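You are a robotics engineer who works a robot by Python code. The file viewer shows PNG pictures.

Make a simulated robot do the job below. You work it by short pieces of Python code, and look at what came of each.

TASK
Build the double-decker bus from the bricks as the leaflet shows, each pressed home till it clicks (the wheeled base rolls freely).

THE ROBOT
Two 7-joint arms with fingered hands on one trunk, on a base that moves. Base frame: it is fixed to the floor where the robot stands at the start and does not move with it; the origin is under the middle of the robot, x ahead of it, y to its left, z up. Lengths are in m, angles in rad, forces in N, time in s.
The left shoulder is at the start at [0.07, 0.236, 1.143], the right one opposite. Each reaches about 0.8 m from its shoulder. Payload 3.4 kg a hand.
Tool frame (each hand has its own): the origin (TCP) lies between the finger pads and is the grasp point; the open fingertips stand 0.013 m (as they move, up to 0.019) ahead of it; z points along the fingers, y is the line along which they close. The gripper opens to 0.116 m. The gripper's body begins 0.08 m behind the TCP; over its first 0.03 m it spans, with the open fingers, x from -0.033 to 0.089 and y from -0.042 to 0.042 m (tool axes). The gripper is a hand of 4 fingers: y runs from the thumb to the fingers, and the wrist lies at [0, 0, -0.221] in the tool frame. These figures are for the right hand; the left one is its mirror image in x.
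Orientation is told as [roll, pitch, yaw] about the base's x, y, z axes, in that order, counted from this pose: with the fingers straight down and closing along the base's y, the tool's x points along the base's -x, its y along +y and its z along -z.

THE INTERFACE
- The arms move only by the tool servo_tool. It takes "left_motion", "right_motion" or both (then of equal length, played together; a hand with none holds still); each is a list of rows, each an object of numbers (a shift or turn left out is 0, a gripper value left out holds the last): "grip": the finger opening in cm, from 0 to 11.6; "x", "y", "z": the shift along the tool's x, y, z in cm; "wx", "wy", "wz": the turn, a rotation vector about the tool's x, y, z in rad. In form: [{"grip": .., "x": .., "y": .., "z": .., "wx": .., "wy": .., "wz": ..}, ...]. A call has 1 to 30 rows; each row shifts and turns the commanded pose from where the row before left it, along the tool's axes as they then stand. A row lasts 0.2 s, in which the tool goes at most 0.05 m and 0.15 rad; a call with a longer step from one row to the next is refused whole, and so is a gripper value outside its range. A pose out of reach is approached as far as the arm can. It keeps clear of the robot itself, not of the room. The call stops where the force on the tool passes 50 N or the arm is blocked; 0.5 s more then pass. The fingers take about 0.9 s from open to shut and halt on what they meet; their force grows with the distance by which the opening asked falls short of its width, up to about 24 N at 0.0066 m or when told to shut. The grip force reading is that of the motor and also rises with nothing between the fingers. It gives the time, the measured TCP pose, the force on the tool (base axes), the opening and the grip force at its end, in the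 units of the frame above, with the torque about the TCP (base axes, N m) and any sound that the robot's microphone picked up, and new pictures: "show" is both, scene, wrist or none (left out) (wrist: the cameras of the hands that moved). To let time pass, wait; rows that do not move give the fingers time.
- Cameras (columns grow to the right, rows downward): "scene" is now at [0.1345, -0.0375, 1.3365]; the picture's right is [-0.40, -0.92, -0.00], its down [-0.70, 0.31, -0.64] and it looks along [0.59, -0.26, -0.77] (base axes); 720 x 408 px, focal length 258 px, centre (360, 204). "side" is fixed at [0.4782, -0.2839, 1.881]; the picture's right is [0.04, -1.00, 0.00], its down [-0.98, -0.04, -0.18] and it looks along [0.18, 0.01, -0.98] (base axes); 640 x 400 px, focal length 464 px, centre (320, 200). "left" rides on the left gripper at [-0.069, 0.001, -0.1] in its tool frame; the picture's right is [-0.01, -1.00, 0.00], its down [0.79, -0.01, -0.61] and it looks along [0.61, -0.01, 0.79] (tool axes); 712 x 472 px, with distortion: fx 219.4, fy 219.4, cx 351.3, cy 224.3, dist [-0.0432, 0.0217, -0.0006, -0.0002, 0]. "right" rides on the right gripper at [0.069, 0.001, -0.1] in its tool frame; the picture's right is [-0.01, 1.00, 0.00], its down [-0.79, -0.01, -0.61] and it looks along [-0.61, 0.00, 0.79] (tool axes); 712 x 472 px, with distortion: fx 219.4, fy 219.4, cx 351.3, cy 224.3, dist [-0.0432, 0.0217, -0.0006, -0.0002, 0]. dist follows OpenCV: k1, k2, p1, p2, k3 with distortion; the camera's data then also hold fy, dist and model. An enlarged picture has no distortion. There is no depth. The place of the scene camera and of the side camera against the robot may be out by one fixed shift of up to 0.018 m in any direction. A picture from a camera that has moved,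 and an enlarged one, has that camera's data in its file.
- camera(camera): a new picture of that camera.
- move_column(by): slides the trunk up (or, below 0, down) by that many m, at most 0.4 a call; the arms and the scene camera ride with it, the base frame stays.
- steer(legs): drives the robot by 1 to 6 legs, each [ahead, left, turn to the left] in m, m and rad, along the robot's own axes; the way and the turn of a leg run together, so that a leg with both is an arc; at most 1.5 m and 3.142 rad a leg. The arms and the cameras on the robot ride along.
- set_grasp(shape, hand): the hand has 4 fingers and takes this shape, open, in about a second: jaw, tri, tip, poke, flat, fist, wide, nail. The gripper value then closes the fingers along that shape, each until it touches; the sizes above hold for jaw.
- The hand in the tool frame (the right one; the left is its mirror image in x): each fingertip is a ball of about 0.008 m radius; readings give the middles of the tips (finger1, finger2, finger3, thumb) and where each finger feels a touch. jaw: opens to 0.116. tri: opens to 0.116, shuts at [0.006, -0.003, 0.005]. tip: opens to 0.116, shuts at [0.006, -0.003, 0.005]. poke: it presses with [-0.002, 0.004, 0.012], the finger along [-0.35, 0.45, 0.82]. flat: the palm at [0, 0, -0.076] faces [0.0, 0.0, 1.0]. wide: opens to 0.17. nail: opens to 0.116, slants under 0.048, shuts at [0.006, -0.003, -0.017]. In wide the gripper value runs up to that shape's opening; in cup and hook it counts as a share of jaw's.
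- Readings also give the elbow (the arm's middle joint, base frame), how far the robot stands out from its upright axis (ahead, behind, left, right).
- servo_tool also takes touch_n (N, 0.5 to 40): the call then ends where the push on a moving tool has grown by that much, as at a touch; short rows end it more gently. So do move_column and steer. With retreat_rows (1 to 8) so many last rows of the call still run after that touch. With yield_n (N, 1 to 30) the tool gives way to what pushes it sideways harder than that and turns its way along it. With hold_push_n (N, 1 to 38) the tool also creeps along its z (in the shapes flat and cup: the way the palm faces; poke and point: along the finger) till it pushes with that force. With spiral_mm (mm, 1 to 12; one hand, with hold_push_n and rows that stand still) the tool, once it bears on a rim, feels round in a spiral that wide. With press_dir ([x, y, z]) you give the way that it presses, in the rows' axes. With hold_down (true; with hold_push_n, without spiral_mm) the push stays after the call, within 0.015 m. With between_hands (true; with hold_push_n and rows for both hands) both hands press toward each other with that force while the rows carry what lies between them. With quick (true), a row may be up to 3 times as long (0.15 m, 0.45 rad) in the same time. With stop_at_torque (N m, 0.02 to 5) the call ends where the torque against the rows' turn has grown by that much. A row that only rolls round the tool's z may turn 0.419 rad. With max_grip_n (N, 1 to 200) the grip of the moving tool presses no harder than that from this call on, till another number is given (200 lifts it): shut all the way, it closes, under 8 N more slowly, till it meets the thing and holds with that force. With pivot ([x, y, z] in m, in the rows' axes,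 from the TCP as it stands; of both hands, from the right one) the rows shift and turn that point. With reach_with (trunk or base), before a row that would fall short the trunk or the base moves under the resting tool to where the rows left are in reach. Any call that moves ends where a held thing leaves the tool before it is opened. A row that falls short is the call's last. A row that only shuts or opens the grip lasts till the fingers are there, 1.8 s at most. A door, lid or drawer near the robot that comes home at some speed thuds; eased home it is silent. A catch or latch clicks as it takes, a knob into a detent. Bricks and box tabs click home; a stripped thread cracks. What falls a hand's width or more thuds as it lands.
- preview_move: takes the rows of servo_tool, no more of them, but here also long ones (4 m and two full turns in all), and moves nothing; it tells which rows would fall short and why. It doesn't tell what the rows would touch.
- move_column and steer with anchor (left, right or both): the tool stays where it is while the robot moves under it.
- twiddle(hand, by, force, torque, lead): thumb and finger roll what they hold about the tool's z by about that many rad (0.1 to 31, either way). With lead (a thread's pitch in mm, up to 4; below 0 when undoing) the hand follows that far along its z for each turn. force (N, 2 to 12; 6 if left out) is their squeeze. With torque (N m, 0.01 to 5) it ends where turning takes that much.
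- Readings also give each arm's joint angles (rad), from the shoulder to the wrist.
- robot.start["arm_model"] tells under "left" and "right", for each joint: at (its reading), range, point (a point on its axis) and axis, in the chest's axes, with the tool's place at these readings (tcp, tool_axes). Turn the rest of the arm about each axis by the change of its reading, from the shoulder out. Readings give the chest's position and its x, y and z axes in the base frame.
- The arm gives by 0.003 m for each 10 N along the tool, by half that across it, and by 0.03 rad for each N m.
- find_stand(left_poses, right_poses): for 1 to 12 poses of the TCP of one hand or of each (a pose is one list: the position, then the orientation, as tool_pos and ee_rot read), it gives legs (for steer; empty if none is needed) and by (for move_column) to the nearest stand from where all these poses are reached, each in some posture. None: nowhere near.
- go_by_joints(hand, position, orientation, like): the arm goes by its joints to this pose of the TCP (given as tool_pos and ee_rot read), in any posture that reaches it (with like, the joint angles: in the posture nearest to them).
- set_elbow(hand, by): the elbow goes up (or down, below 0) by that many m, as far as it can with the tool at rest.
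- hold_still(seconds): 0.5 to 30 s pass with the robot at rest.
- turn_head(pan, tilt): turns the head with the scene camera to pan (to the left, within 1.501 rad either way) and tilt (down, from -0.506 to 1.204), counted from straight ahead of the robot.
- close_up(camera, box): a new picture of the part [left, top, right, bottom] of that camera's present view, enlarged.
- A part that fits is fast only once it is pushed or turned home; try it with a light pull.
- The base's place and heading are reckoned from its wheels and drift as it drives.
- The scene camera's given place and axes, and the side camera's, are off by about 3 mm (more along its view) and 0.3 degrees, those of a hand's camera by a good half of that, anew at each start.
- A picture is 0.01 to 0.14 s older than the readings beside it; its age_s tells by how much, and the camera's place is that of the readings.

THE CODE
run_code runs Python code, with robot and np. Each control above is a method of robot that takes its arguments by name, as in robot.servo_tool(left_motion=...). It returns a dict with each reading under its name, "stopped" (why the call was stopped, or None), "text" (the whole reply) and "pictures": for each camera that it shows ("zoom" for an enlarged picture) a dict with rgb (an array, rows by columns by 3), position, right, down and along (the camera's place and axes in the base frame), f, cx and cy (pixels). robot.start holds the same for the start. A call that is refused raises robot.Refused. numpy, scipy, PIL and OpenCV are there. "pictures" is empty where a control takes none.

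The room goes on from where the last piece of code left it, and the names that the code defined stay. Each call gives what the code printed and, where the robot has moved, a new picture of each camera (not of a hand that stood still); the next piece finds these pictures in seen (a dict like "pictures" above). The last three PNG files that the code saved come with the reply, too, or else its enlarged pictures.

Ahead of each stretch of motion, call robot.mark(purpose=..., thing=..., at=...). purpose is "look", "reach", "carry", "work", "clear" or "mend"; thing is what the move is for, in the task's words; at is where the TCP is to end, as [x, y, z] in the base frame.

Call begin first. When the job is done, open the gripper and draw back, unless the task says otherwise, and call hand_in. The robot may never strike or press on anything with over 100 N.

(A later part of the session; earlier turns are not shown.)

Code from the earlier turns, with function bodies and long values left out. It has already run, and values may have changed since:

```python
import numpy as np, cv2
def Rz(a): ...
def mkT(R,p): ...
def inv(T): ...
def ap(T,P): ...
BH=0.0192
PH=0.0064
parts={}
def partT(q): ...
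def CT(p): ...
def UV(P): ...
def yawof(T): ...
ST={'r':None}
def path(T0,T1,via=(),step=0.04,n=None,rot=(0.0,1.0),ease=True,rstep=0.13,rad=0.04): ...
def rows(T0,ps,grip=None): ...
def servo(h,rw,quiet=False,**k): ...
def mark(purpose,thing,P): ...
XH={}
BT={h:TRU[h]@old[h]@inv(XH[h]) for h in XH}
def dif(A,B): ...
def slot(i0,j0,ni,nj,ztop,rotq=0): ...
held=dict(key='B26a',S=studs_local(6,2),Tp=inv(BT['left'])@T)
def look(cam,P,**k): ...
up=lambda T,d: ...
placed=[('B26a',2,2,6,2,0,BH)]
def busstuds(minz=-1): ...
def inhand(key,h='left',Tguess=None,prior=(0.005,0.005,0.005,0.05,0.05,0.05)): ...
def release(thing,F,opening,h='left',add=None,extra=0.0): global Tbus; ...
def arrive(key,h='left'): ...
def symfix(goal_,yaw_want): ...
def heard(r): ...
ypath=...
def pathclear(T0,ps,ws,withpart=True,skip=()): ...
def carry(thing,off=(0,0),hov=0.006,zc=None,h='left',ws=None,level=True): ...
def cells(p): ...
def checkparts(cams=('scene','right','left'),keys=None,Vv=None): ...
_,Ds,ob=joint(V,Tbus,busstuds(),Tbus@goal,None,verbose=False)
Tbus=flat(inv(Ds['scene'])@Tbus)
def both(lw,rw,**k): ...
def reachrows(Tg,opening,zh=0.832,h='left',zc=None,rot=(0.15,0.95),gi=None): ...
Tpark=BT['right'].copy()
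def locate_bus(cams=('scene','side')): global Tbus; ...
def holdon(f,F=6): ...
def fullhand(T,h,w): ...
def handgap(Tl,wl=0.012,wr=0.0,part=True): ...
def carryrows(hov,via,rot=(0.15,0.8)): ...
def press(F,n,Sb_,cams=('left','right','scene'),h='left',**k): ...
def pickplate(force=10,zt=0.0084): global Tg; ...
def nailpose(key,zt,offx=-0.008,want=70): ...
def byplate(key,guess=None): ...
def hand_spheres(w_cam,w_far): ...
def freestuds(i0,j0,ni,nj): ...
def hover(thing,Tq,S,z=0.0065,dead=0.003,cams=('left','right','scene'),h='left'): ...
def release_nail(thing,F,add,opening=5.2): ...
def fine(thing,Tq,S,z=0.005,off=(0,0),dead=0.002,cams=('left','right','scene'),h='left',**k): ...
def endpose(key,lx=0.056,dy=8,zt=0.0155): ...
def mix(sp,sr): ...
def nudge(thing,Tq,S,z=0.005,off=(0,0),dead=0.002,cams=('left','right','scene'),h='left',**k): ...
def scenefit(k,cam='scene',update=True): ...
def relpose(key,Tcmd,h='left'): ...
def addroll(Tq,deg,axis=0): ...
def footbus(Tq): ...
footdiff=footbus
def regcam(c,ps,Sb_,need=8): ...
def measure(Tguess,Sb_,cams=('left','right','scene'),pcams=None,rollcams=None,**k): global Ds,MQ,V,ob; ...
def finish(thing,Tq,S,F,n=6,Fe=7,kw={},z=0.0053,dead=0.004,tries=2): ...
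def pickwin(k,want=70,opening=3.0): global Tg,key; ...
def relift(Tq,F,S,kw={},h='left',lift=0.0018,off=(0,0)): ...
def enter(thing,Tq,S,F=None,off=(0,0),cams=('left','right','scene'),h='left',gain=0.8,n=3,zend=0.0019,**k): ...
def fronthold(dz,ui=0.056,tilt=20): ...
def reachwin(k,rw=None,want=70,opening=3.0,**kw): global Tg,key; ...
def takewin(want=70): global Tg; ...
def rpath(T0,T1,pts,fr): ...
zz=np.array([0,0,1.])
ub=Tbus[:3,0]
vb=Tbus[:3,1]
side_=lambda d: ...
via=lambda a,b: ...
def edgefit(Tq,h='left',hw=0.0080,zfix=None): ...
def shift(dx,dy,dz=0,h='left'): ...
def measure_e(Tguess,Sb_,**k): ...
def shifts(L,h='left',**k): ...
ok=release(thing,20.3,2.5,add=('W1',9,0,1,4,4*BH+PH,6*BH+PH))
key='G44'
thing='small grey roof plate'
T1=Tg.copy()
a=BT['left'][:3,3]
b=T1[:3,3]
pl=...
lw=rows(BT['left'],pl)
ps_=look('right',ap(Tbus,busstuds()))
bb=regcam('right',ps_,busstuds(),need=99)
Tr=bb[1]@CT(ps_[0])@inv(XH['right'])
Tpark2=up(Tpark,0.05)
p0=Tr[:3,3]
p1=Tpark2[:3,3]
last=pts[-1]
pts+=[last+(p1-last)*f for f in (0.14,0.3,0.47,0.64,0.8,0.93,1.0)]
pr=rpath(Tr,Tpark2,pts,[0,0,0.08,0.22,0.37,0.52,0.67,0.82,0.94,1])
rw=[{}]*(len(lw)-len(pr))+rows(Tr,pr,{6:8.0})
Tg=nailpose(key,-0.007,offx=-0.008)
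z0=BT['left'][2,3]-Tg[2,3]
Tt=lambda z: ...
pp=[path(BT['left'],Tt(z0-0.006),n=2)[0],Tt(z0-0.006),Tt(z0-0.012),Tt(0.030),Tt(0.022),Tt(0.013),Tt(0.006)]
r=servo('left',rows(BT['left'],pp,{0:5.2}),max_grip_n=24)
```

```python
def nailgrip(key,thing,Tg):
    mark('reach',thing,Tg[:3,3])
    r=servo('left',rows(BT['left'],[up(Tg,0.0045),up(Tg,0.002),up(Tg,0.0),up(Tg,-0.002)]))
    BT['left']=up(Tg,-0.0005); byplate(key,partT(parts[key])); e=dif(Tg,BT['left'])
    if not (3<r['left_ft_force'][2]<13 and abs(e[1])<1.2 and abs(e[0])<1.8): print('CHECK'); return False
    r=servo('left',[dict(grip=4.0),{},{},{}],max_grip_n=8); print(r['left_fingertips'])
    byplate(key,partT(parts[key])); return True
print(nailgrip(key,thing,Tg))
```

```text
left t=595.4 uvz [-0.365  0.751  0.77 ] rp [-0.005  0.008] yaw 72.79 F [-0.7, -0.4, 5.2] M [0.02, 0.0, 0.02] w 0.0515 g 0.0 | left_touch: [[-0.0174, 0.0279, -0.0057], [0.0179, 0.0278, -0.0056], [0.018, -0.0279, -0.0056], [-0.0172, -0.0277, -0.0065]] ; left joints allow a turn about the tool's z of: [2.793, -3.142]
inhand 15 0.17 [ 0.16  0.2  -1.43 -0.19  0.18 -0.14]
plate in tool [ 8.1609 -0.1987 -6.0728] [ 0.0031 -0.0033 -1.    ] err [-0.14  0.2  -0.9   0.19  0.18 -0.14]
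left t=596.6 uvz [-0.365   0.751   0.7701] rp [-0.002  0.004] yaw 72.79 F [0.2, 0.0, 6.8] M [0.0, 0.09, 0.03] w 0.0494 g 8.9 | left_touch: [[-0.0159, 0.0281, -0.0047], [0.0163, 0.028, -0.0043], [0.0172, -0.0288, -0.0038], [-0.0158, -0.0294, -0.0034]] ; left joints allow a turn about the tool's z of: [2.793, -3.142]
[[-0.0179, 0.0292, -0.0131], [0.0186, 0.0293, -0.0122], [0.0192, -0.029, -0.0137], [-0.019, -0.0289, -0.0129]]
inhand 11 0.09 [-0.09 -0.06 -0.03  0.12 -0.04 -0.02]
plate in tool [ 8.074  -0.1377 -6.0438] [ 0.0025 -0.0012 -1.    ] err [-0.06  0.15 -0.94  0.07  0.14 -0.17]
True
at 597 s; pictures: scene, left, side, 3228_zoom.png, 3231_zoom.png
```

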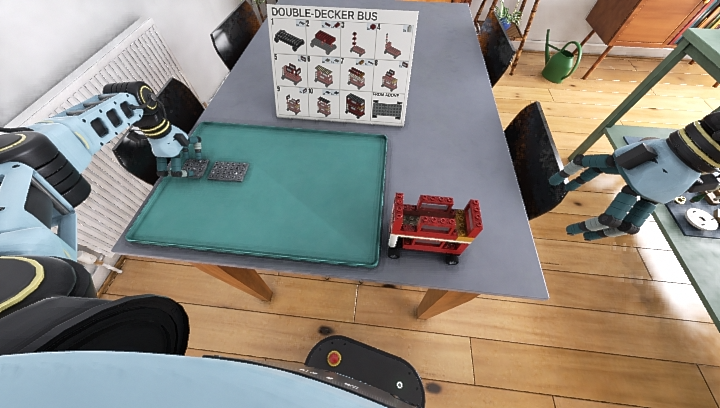

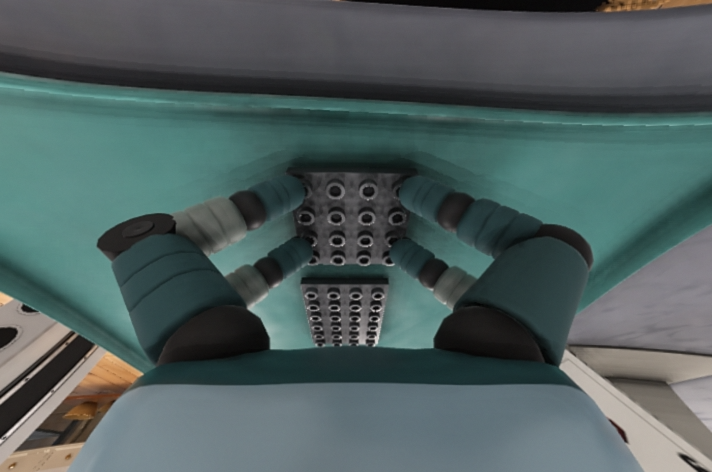

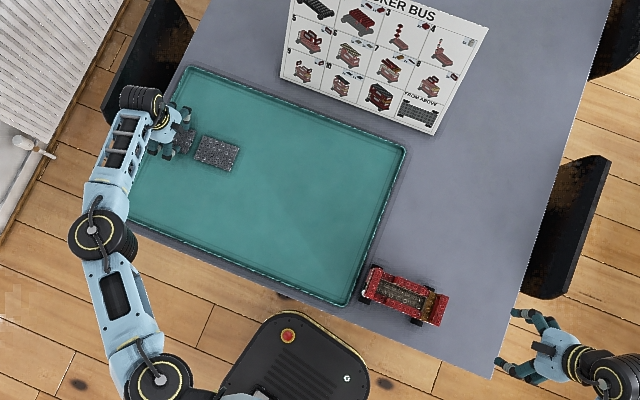

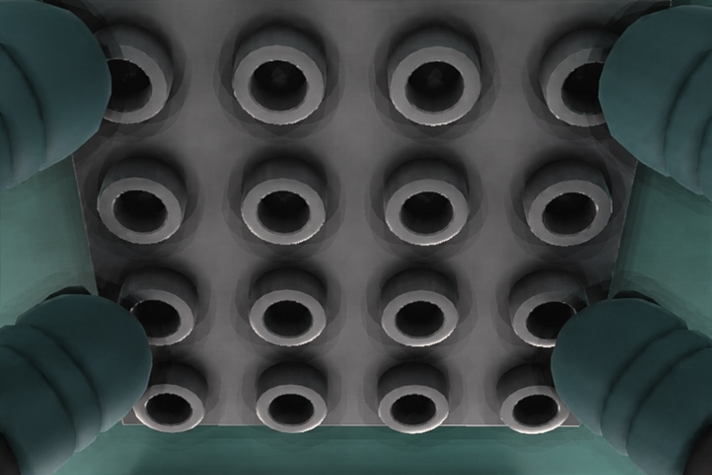

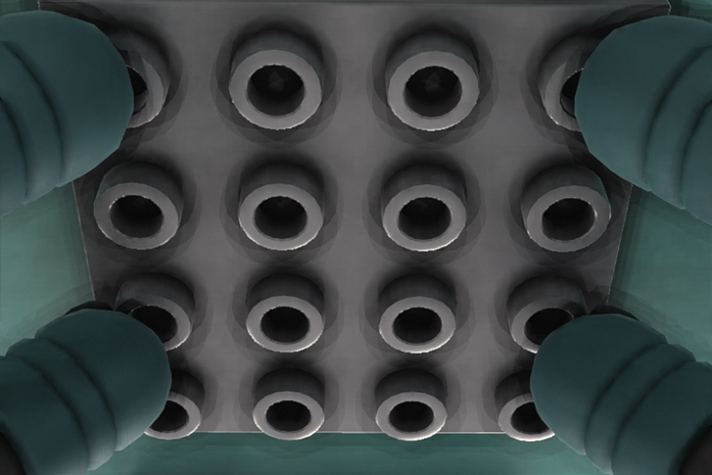

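```python
def liftcheck(key):
    r=servo('left',[dict(z=-0.6),dict(z=-0.8),dict(z=-0.8)])
    BT['left']=up(BT['left'],0.020); tp=held['Tp'].copy()
    inhand(key,Tguess=BT['left']@held['Tp']); e=dif(tp,held['Tp']); print(held['Tp'][:3,3]*1000,e)
    return np.abs(e[:3]).max()<1.2 and np.abs(e[3:]).max()<1.5 and r['left_grasp_force']>5
mark('carry',thing,(Tbus@slot(0,0,4,4,6*BH+2*PH))[:3,3])
assert liftcheck(key)
goal=symfix(slot(0,0,4,4,6*BH+2*PH),np.radians(70))
Tp_=carry(thing,(0,0),hov=0.008,level=False)
S=freestuds(0,0,4,4); KW=dict(cams=('left','right','scene'))
Tq=measure(Tp_,S,**KW); d=footdiff(Tq)
```

```text
left t=597.7 uvz [-0.3668  0.7514  0.7883] rp [-0.004  0.007] yaw 72.74 F [0.1, -0.2, 0.3] M [-0.02, 0.0, -0.04] w 0.0494 g 8.5 | left_touch: [[-0.0169, 0.0283, -0.0038], [0.0174, 0.0285, -0.0043], [0.0172, -0.029, -0.0036], [-0.0157, -0.0294, -0.0034]] ; left joints allow a turn about the tool's z of: [2.793, -3.142]
inhand 11 0.11 [ 0.08 -0.07 -0.12  0.11 -0.1  -0.05]
[ 8.1509 -0.0656 -5.9243] [ 0.08 -0.07 -0.12  0.11 -0.1  -0.05]
tilt [-0.05  0.04  0.  ]
path clearance (np.float64(0.01037984297133341), '@W3', 17, 18)
left t=602.7 uvz [0.2208 0.5947 0.9319] rp [0.002 0.004] yaw 70.16 F [0.2, 0.4, -0.2] M [-0.03, 0.03, 0.0] w 0.0488 g 8.1 | left_touch: [[-0.0155, 0.0278, -0.004], [0.0164, 0.0287, -0.0041], [0.0174, -0.029, -0.0037], [-0.0156, -0.0288, -0.0038]] ; left joints allow a turn about the tool's z of: [4.538, -1.396]
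{'left': (10, (0, 0)), 'right': (18, (0, 0)), 'scene': (16, (0, 0))}
 left/b n=10 e=0.67 left/p n=14 e=0.21 right/b n=18 e=0.40 right/p n=14 e=0.24 scene/b n=16 e=0.30 scene/p n=5 e=0.41  sd [0.07 0.08 0.07 0.08 0.07 0.05]
vs in-hand [-0.58  0.1   0.7   0.23 -0.13 -0.08]
FOOT [-1.72 -2.5  13.7   0.03 -0.26 -0.33]
at 603 s; pictures: scene, left, side, 3239_zoom.png, 3241_zoom.png, 3243_zoom.png
```

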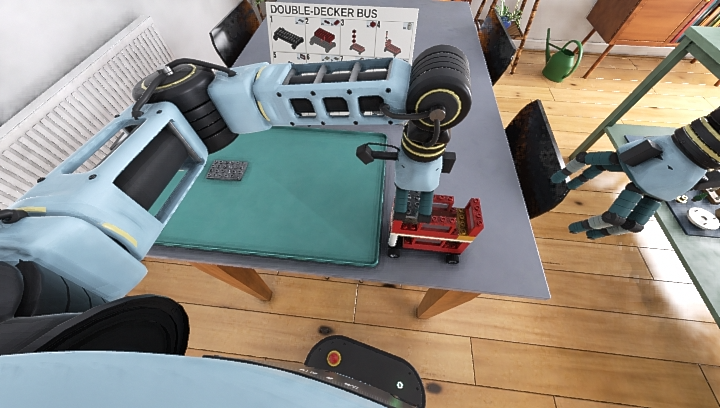

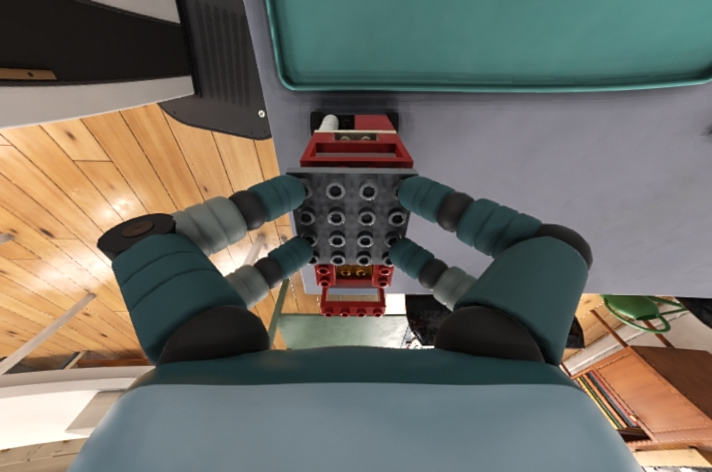

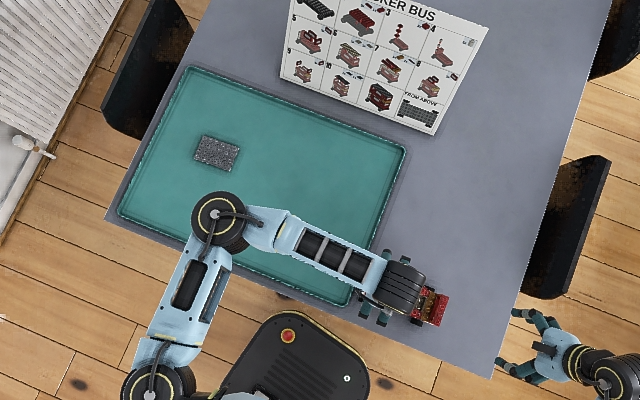

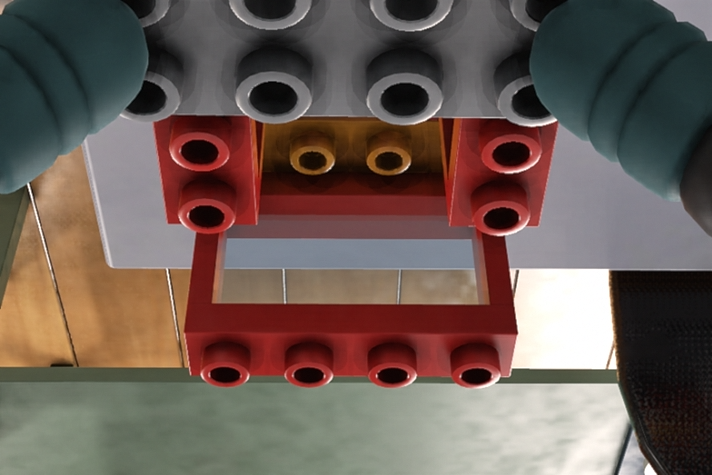

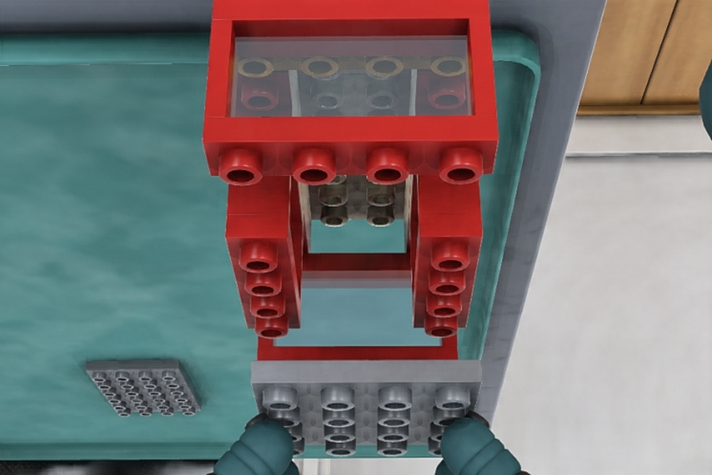

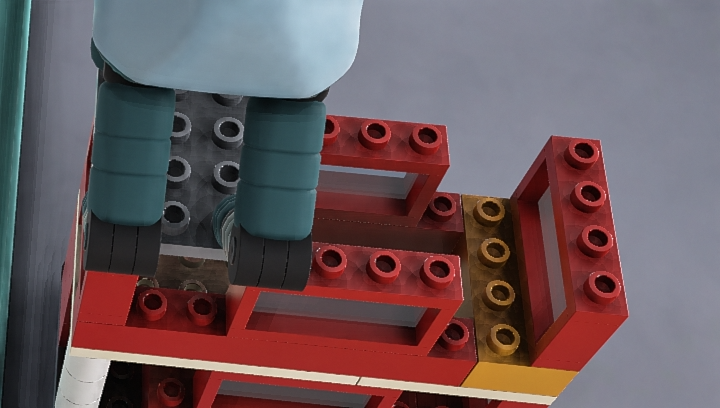

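```python
OFFS={'W2':(-0.13,0.06),'W4':(-0.11,-0.32),'W3':(0.05,0.18),'W1':(0.36,0.11)}
def truestuds(S):
    S=S.copy(); S0=S.copy()
    for p in placed:
        if p[0] in OFFS:
            C=cells(p); m=np.array([np.abs(C-s).sum(1).min()<1e-6 for s in S0]); S[m,:2]+=np.array(OFFS[p[0]])/1000
    return S
S=truestuds(freestuds(0,0,4,4))
goal=mkT(np.eye(3),[0,0.00005,0])@goal@mkT(Rz(np.radians(-0.15)),[0,0,0])
Tq=measure(Tq,S,**KW)
Tq,d=fine(thing,Tq,S,z=0.0055,dead=0.002,**KW)
```

```text
{'left': (10, (0, 0)), 'right': (18, (0, 0)), 'scene': (17, (0, 0))}
 left/b n=10 e=0.24 left/p n=14 e=0.30 right/b n=18 e=0.18 right/p n=14 e=0.20 scene/b n=17 e=0.15 scene/p n=5 e=0.23  sd [0.07 0.06 0.07 0.08 0.07 0.05]
vs in-hand [ 0.04  0.12  0.17  0.17 -0.02 -0.1 ]
FOOT [-2.15 -2.86 13.81  0.04 -0.24 -0.03]
[0.6, 0.0, -0.5] None
{'left': (10, (0, 0)), 'right': (18, (0, 0)), 'scene': (16, (0, 0))}
 left/b n=10 e=0.25 left/p n=14 e=0.34 right/b n=18 e=0.15 right/p n=13 e=0.14 scene/b n=16 e=0.18 scene/p n=5 e=0.12  sd [0.07 0.05 0.06 0.08 0.07 0.05]
vs in-hand [-0.17  0.04  0.23 -0.02  0.09 -0.  ]
FOOT [-1.14 -0.63  5.51  0.01 -0.14 -0.  ]
at 604 s; pictures: scene, left, side, 3255_zoom.png, 3257_zoom.png, 3259_zoom.png
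```

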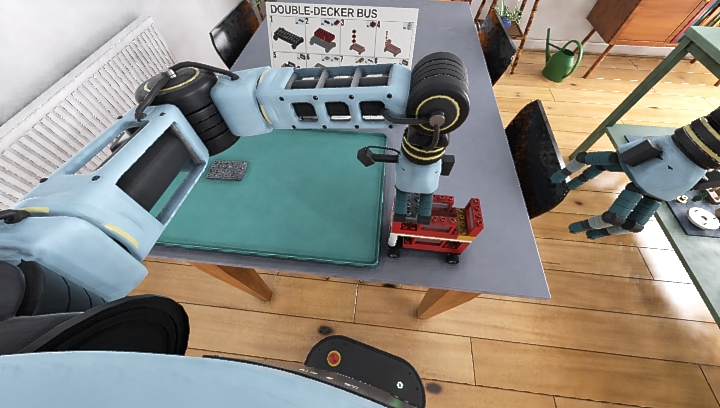

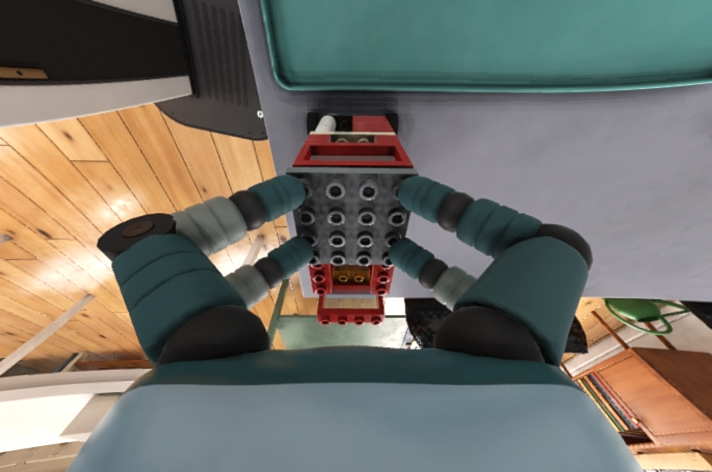

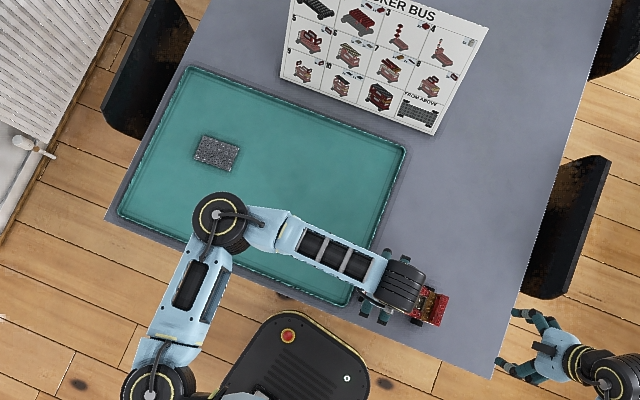

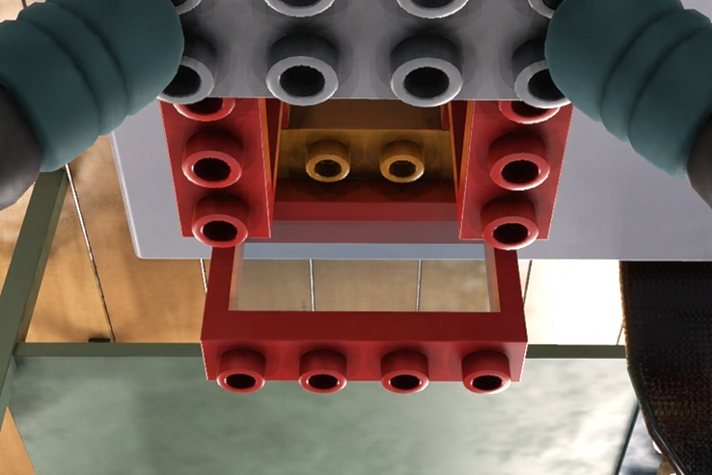

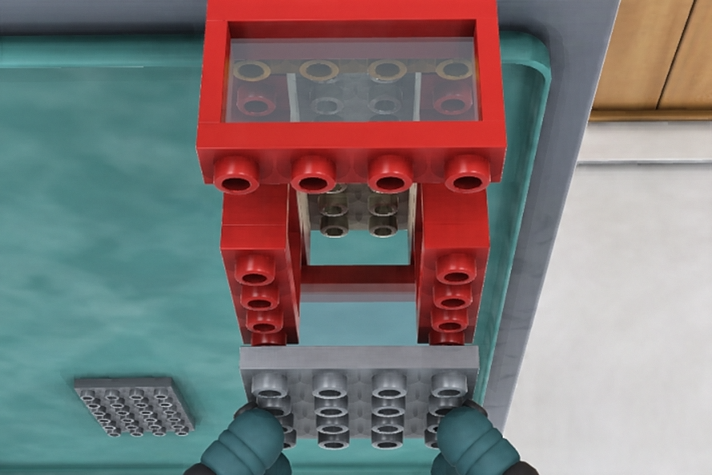

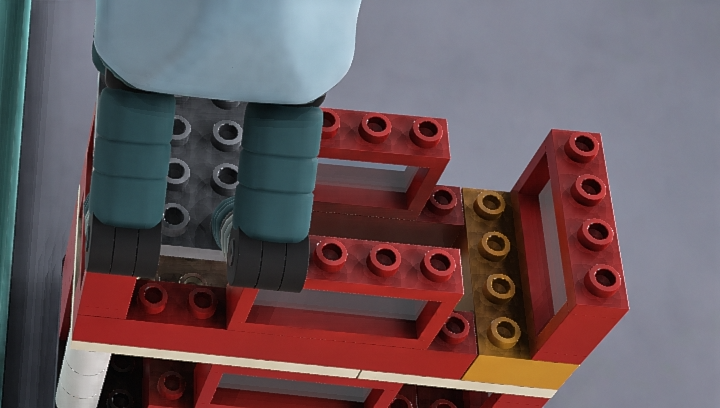

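```python
r=shift(1.0,0.55,-0.2)
Tq=measure(up(Tbus@goal,0.005),S,**KW); d=footdiff(Tq)
if np.abs(d[:2]).max()<0.6 and d[2]>4.5:
    Tq,d,r=enter(thing,Tq,S,gain=0.8,**KW)
```

```text
left t=604.3 uvz [0.223  0.5989 0.9242] rp [0.002 0.004] yaw 70.16 F [0.2, 0.1, 0.9] M [0.02, 0.0, -0.03] w 0.0492 g 8.0 | left_touch: [[-0.0155, 0.0274, -0.0038], [0.0164, 0.0277, -0.0042], [0.0171, -0.0293, -0.004], [-0.015, -0.029, -0.0032]] ; left joints allow a turn about the tool's z of: [4.538, -1.396]
{'left': (10, (0, 0)), 'right': (18, (0, 0)), 'scene': (16, (0, 0))}
 left/b n=10 e=0.28 left/p n=14 e=0.25 right/b n=18 e=0.23 right/p n=13 e=0.18 scene/b n=16 e=0.18 scene/p n=5 e=0.16  sd [0.07 0.05 0.07 0.08 0.08 0.05]
vs in-hand [-0.09  0.32  0.19 -0.36 -0.07 -0.04]
FOOT [ 0.95 -0.4   5.97 -0.29 -0.3  -0.04]
at 604 s; pictures: scene, side, 3264_zoom.png, 3266_zoom.png, 3268_zoom.png
```

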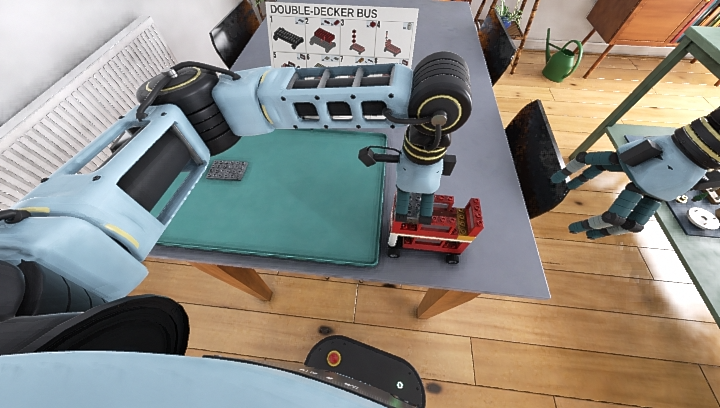

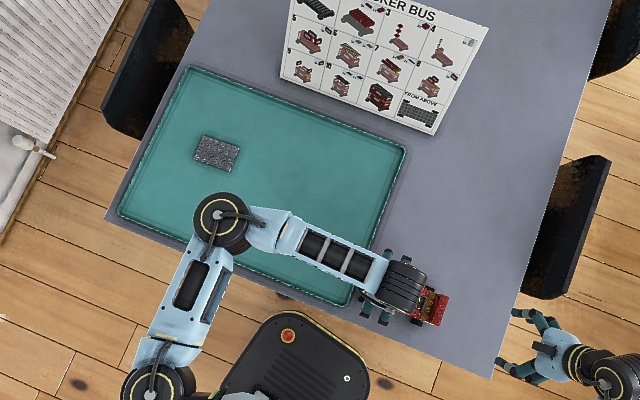

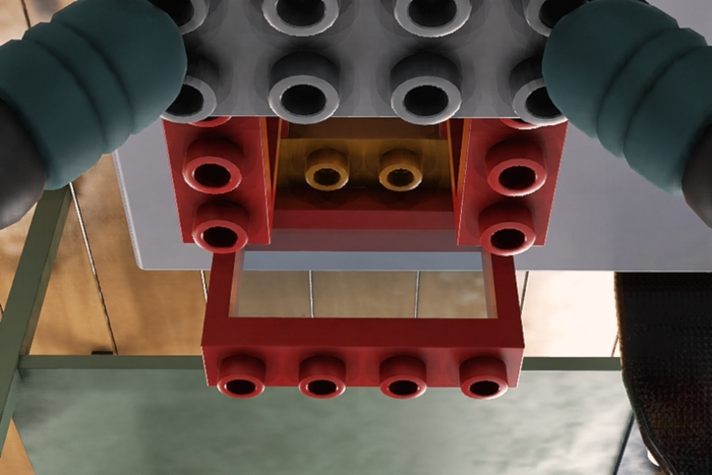

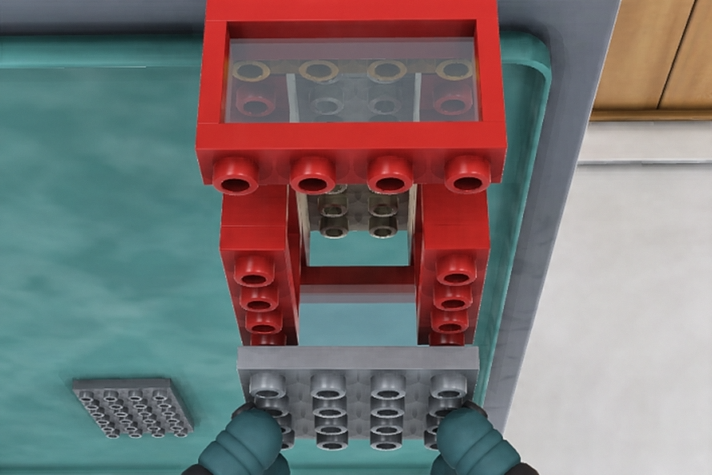

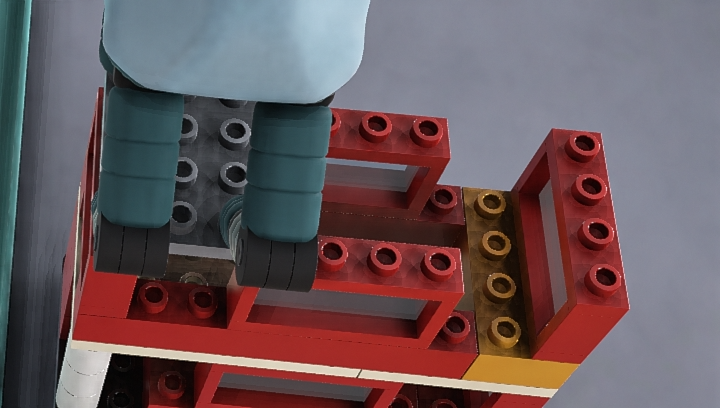

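```python
r=shift(-0.6,0.35,-0.8)
Tq=measure(up(Tbus@goal,0.005),S,**KW); d=footdiff(Tq)
if np.abs(d[:2]).max()<0.6 and d[2]>4.3:
    Tq,d,r=enter(thing,Tq,S,gain=0.7,**KW)
```

```text
left t=604.9 uvz [0.225  0.5983 0.9243] rp [0.002 0.004] yaw 70.16 F [-0.4, 0.1, 0.4] M [-0.03, -0.04, 0.0] w 0.0492 g 8.4 | left_touch: [[-0.0149, 0.0284, -0.0032], [0.0173, 0.0285, -0.0033], [0.0164, -0.0292, -0.0037], [-0.0152, -0.0287, -0.0043]] ; left joints allow a turn about the tool's z of: [4.538, -1.396]
{'left': (10, (-3, 0)), 'right': (18, (0, 0)), 'scene': (15, (0, 0))}
 left/b n=10 e=0.25 left/p n=14 e=0.22 right/b n=18 e=0.20 right/p n=12 e=0.18 scene/b n=15 e=0.18 scene/p n=5 e=0.22  sd [0.07 0.05 0.07 0.09 0.08 0.05]
vs in-hand [-0.15  0.38  0.25 -0.47 -0.05 -0.03]
FOOT [ 0.9   0.03  5.02 -0.39 -0.31 -0.02]
at 605 s; pictures: scene, side, 3273_zoom.png, 3275_zoom.png, 3277_zoom.png
```

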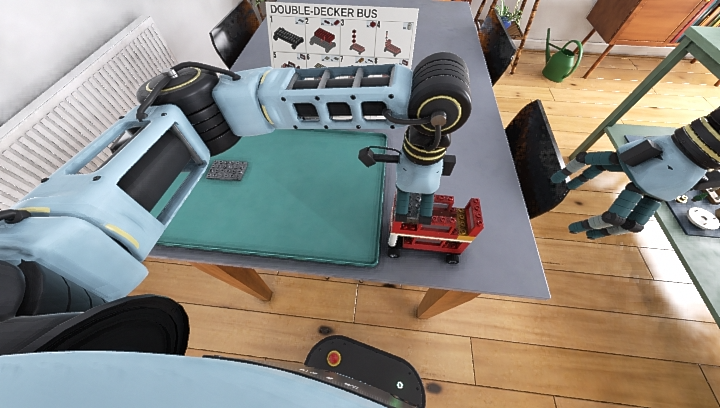

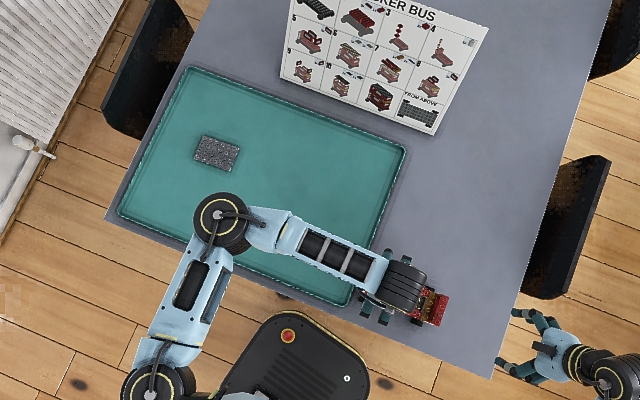

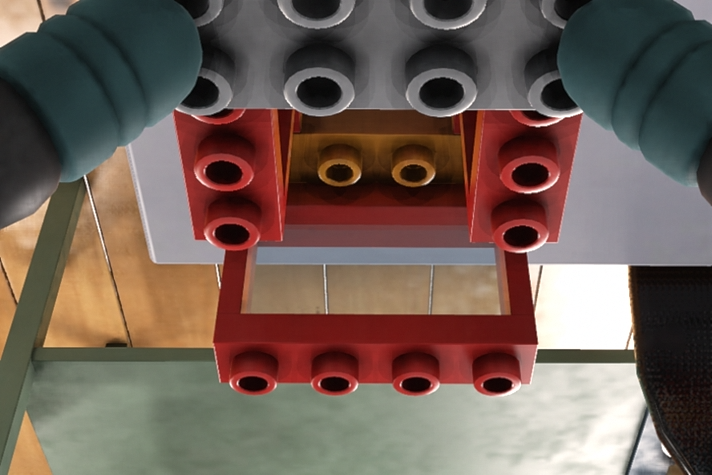

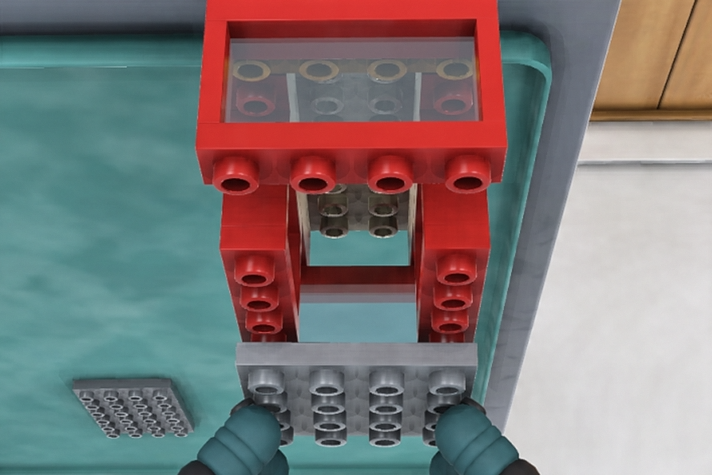

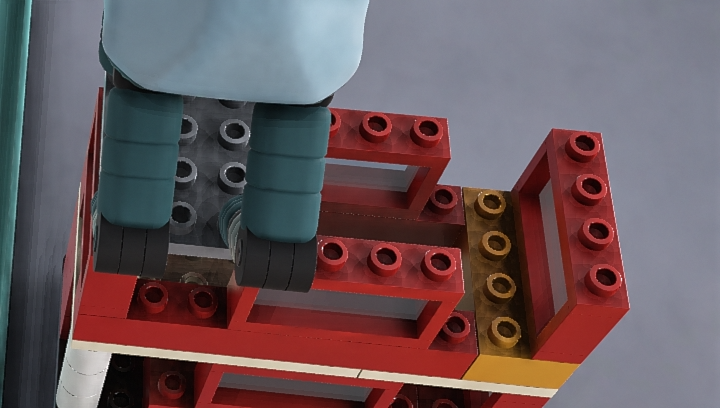

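```python
r=shift(-0.8,0.0,-0.1)
Tq=measure(up(Tbus@goal,0.005),S,**KW); d=footdiff(Tq)
if np.abs(d[:2]).max()<0.55 and d[2]>4.3:
    Tq,d,r=enter(thing,Tq,S,gain=0.7,**KW)
```

```text
left t=605.4 uvz [0.2236 0.598  0.923 ] rp [0.002 0.004] yaw 70.16 F [-0.2, 0.4, 1.3] M [0.02, -0.03, -0.01] w 0.0492 g 8.2 | left_touch: [[-0.0153, 0.0278, -0.0039], [0.0167, 0.028, -0.0037], [0.0177, -0.029, -0.004], [-0.0155, -0.0286, -0.0039]] ; left joints allow a turn about the tool's z of: [4.538, -1.396]
{'left': (10, (0, 0)), 'right': (18, (0, 0)), 'scene': (15, (0, 0))}
 left/b n=10 e=0.31 left/p n=14 e=0.34 right/b n=18 e=0.18 right/p n=11 e=0.18 scene/b n=15 e=0.16 scene/p n=5 e=0.18  sd [0.07 0.05 0.07 0.09 0.08 0.05]
vs in-hand [-0.22  0.42  0.31 -0.4  -0.09 -0.03]
FOOT [ 0.16 -0.34  4.41 -0.34 -0.34 -0.02]
left t=606.5 uvz [0.2224 0.5984 0.9212] rp [-0.001  0.005] yaw 70.22 F [0.6, 0.3, 2.0] M [-0.02, -0.02, 0.02] w 0.0491 g 8.0 | left_touch: [[-0.0155, 0.028, -0.0041], [0.0172, 0.0286, -0.004], [0.0169, -0.029, -0.0052], [-0.0145, -0.0289, -0.0043]] ; left joints allow a turn about the tool's z of: [4.538, -1.396]
{'left': (10, (0, 0)), 'right': (19, (0, 0)), 'scene': (16, (0, 0))}
 left/b n=10 e=0.37 left/p n=14 e=0.45 right/b n=19 e=0.34 right/p n=14 e=0.16 scene/b n=16 e=0.20 scene/p n=5 e=0.27  sd [0.07 0.06 0.06 0.08 0.07 0.05]
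vs in-hand [ 0.13  0.69  0.01 -0.55 -0.12 -0.01]
FOOT [-0.13 -0.3   3.51 -0.34 -0.36  0.27]
at 607 s; pictures: scene, side, 3290_zoom.png, 3292_zoom.png, 3294_zoom.png
```

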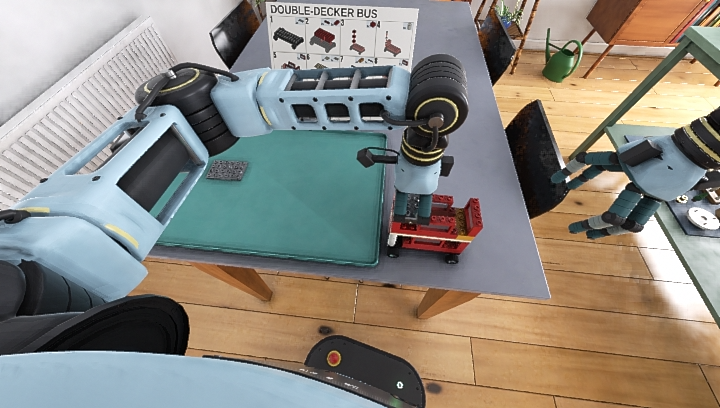

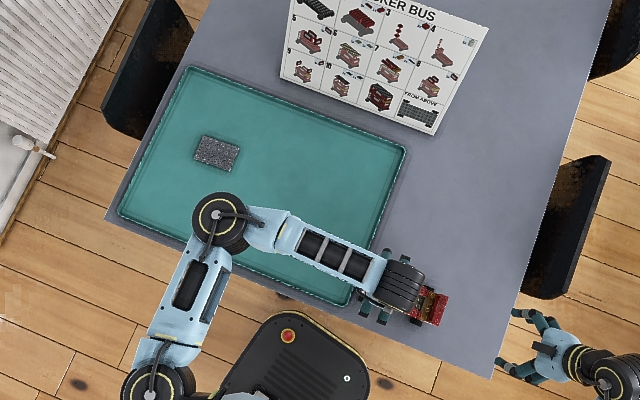

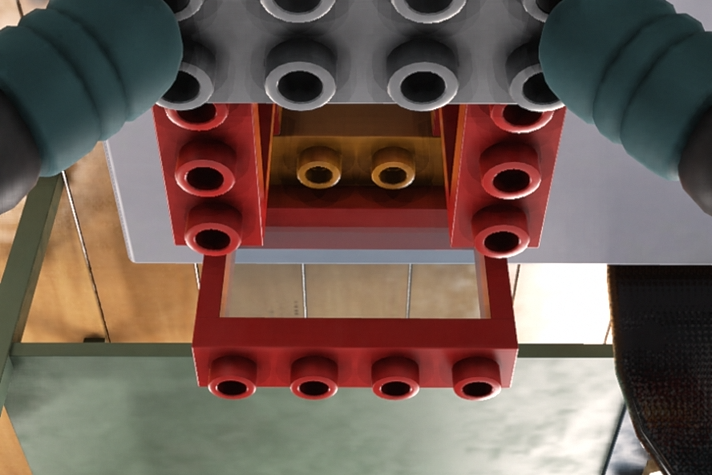

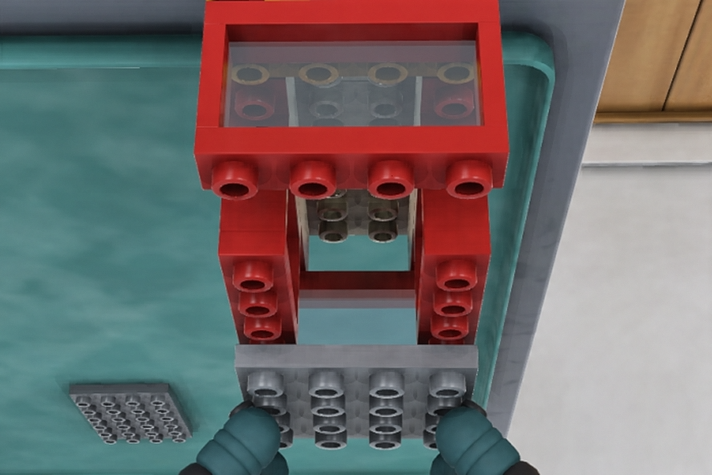

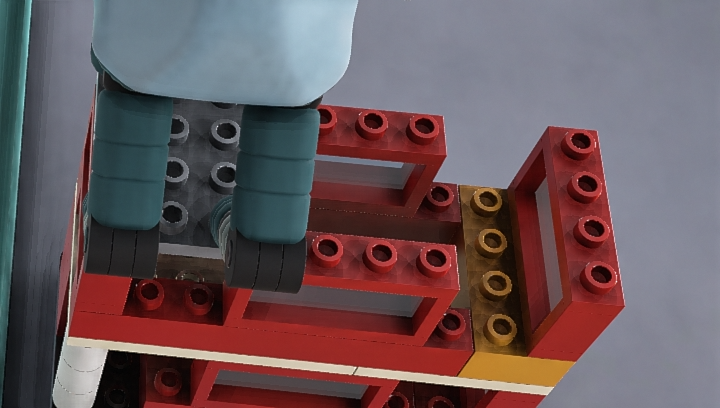

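```python
Tq,d,r=press(27,6,S,**KW); print(heard(r), dif(Tbus,inv(Ds['scene'])@Tbus))
```

```text
left t=608.0 uvz [0.223  0.597  0.9176] rp [-0.006  0.008] yaw 70.10 F [2.4, -1.2, 26.4] M [-0.09, -0.14, 0.0] w 0.0485 g 7.9 | left_touch: [[-0.0167, 0.028, -0.0051], [0.0167, 0.0272, -0.005], [0.0174, -0.0292, -0.005], [-0.0167, -0.0287, -0.0051]] ; left joints allow a turn about the tool's z of: [4.538, -1.396] ; heard: click
{'left': (12, (0, 0)), 'right': (18, (0, 0)), 'scene': (16, (0, 0))}
 left/b n=12 e=0.47 left/p n=14 e=0.22 right/b n=18 e=0.29 right/p n=12 e=0.14 scene/b n=16 e=0.25 scene/p n=5 e=0.18  sd [0.06 0.05 0.06 0.08 0.07 0.05]
vs in-hand [ 0.29  0.51  0.5  -0.65  0.23 -0.04]
FOOT [-0.09 -0.31 -0.14 -0.1  -0.21  0.24]
['heard: click'] [-0.44  0.22  0.31 -0.07  0.04 -0.22]
at 608 s; pictures: scene, left, side, 3299_zoom.png, 3301_zoom.png, 3303_zoom.png
```

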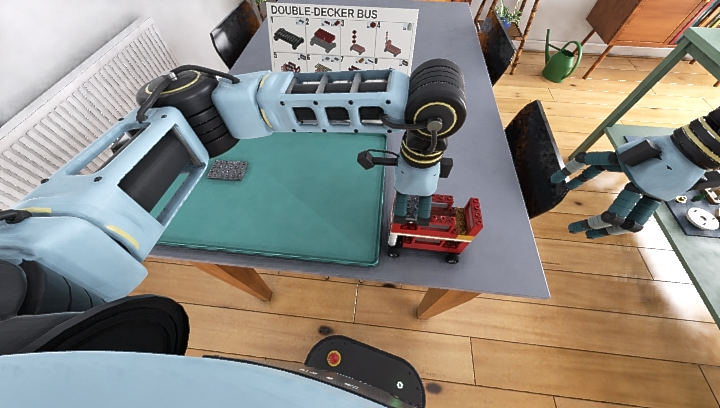

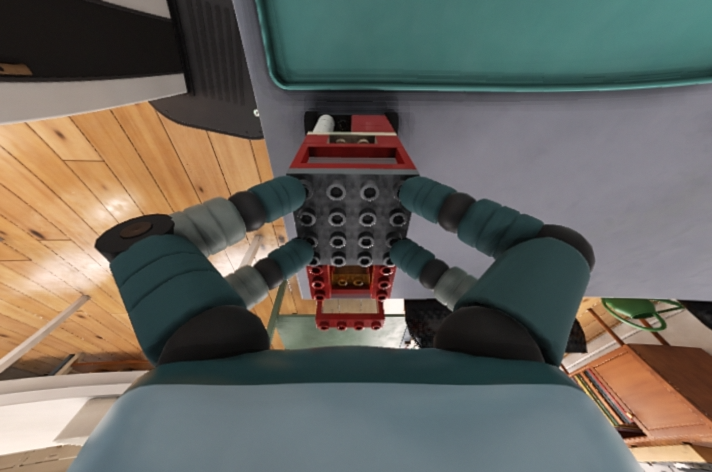

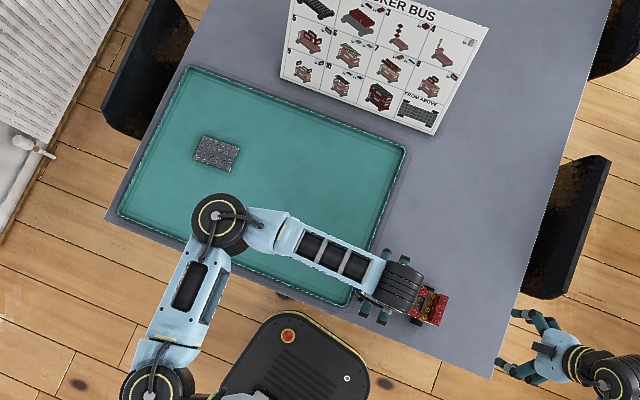

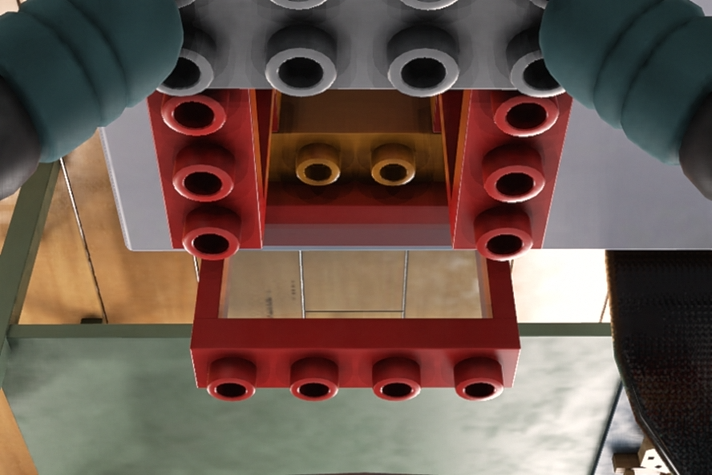

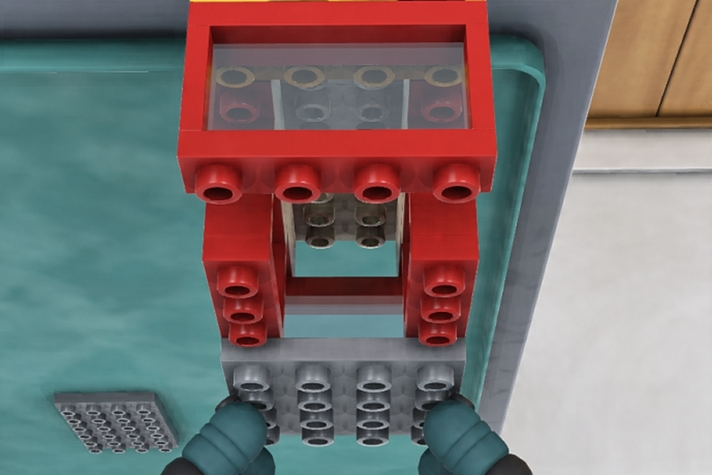

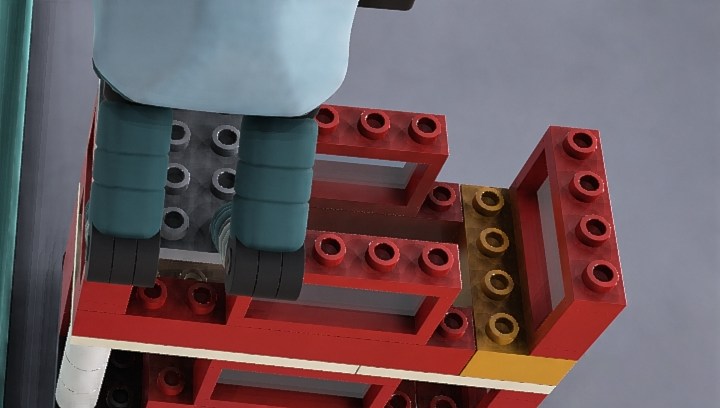

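```python
ok=release_nail(thing,26.4,('G44',0,0,4,4,6*BH+PH,6*BH+2*PH)); assert ok
ps_=look('left',ap(Tbus,busstuds())); bb=regcam('left',ps_,busstuds(),need=99); Tl=bb[1]@CT(ps_[0])@inv(XH['left']); print(bb[0],dif(BT['left'],Tl))
if bb[0]>=10 and np.abs(dif(BT['left'],Tl)[:3]).max()<5: BT['left']=Tl
key='G46'; thing='large grey roof plate'
Tg=nailpose(key,-0.007,offx=0.008); print(UV(Tg[:3,3]),np.degrees(yawof(Tg)))
lw,T1,c=reachrows(Tg,5.2,zh=0.818)
lw=[{k:v for k,v in x.items() if k!='grip'} for x in lw]
assert c>0.001
mark('reach',thing,Tg[:3,3])
r=servo('left',lw); BT['left']=T1; assert not r['stopped']
print(arrive(key), UV(Tbus[:3,3]), np.degrees(yawof(Tbus)))
Vv=checkparts(('scene','right'),['W1','W2','W4','G44'])
```

```text
left t=609.2 uvz [0.2229 0.598  0.9232] rp [0.003 0.003] yaw 70.16 F [0.2, 0.1, 0.3] M [-0.02, -0.04, -0.03] w 0.0517 g 0.0 | left joints allow a turn about the tool's z of: [4.538, -1.396]
[[-0.0192, 0.0309, -0.0117], [0.0192, 0.0313, -0.0111], [0.0193, -0.0312, -0.011], [-0.0194, -0.0319, -0.011]]
free
28 [ 0.76  1.51  0.73 -0.09 -0.23 -0.23]
[-0.2468  0.7511  0.7694] 72.50962865037768
path 15 [(np.float64(23.4), '@G44', 0, 7), (np.float64(40.7), 'G46', 9, 10)]
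left t=613.5 uvz [-0.2484  0.7553  0.8167] rp [ 0.    -0.001] yaw 72.11 F [-0.3, -0.4, 0.3] M [0.01, -0.01, 0.01] w 0.0516 g 0.0 | left joints allow a turn about the tool's z of: [3.142, -2.618]
left pnp [-0.0017 -0.0012  0.0006  0.001   0.0011 -0.0001] 28 0.138
arrive [ 0.34 -2.93  0.68 -0.2  -0.    0.42]
refit G46 24 0.13 [-0.02  0.01  0.01 -0.    0.02 -0.02]
bus scene 32 0.13 peak 20.3/12.0 [0.2803 0.5966 0.7977] [-1.57  0.01  0.79  0.   -0.03 -0.15]
bus side 31 0.12 peak 17.6/11.1 [0.2801 0.5969 0.7989] [-1.77  0.28  1.99 -0.01  0.   -0.17]
True [0.2803 0.5966 0.7969] 69.98504461113546
W2 [-0.09  0.02  0.1  -0.   -0.16 -0.07]
W4 [-0.07 -0.09  0.08  0.   -0.14  0.08]
W1 [ 0.44  0.03 -0.14 -0.    0.    0.09]
G44 [ 0.04  0.08 -0.26 -0.11 -0.29 -0.06]
at 613 s; pictures: scene, left, side, 3320_zoom.png, 3322_zoom.png, 3324_zoom.png
```

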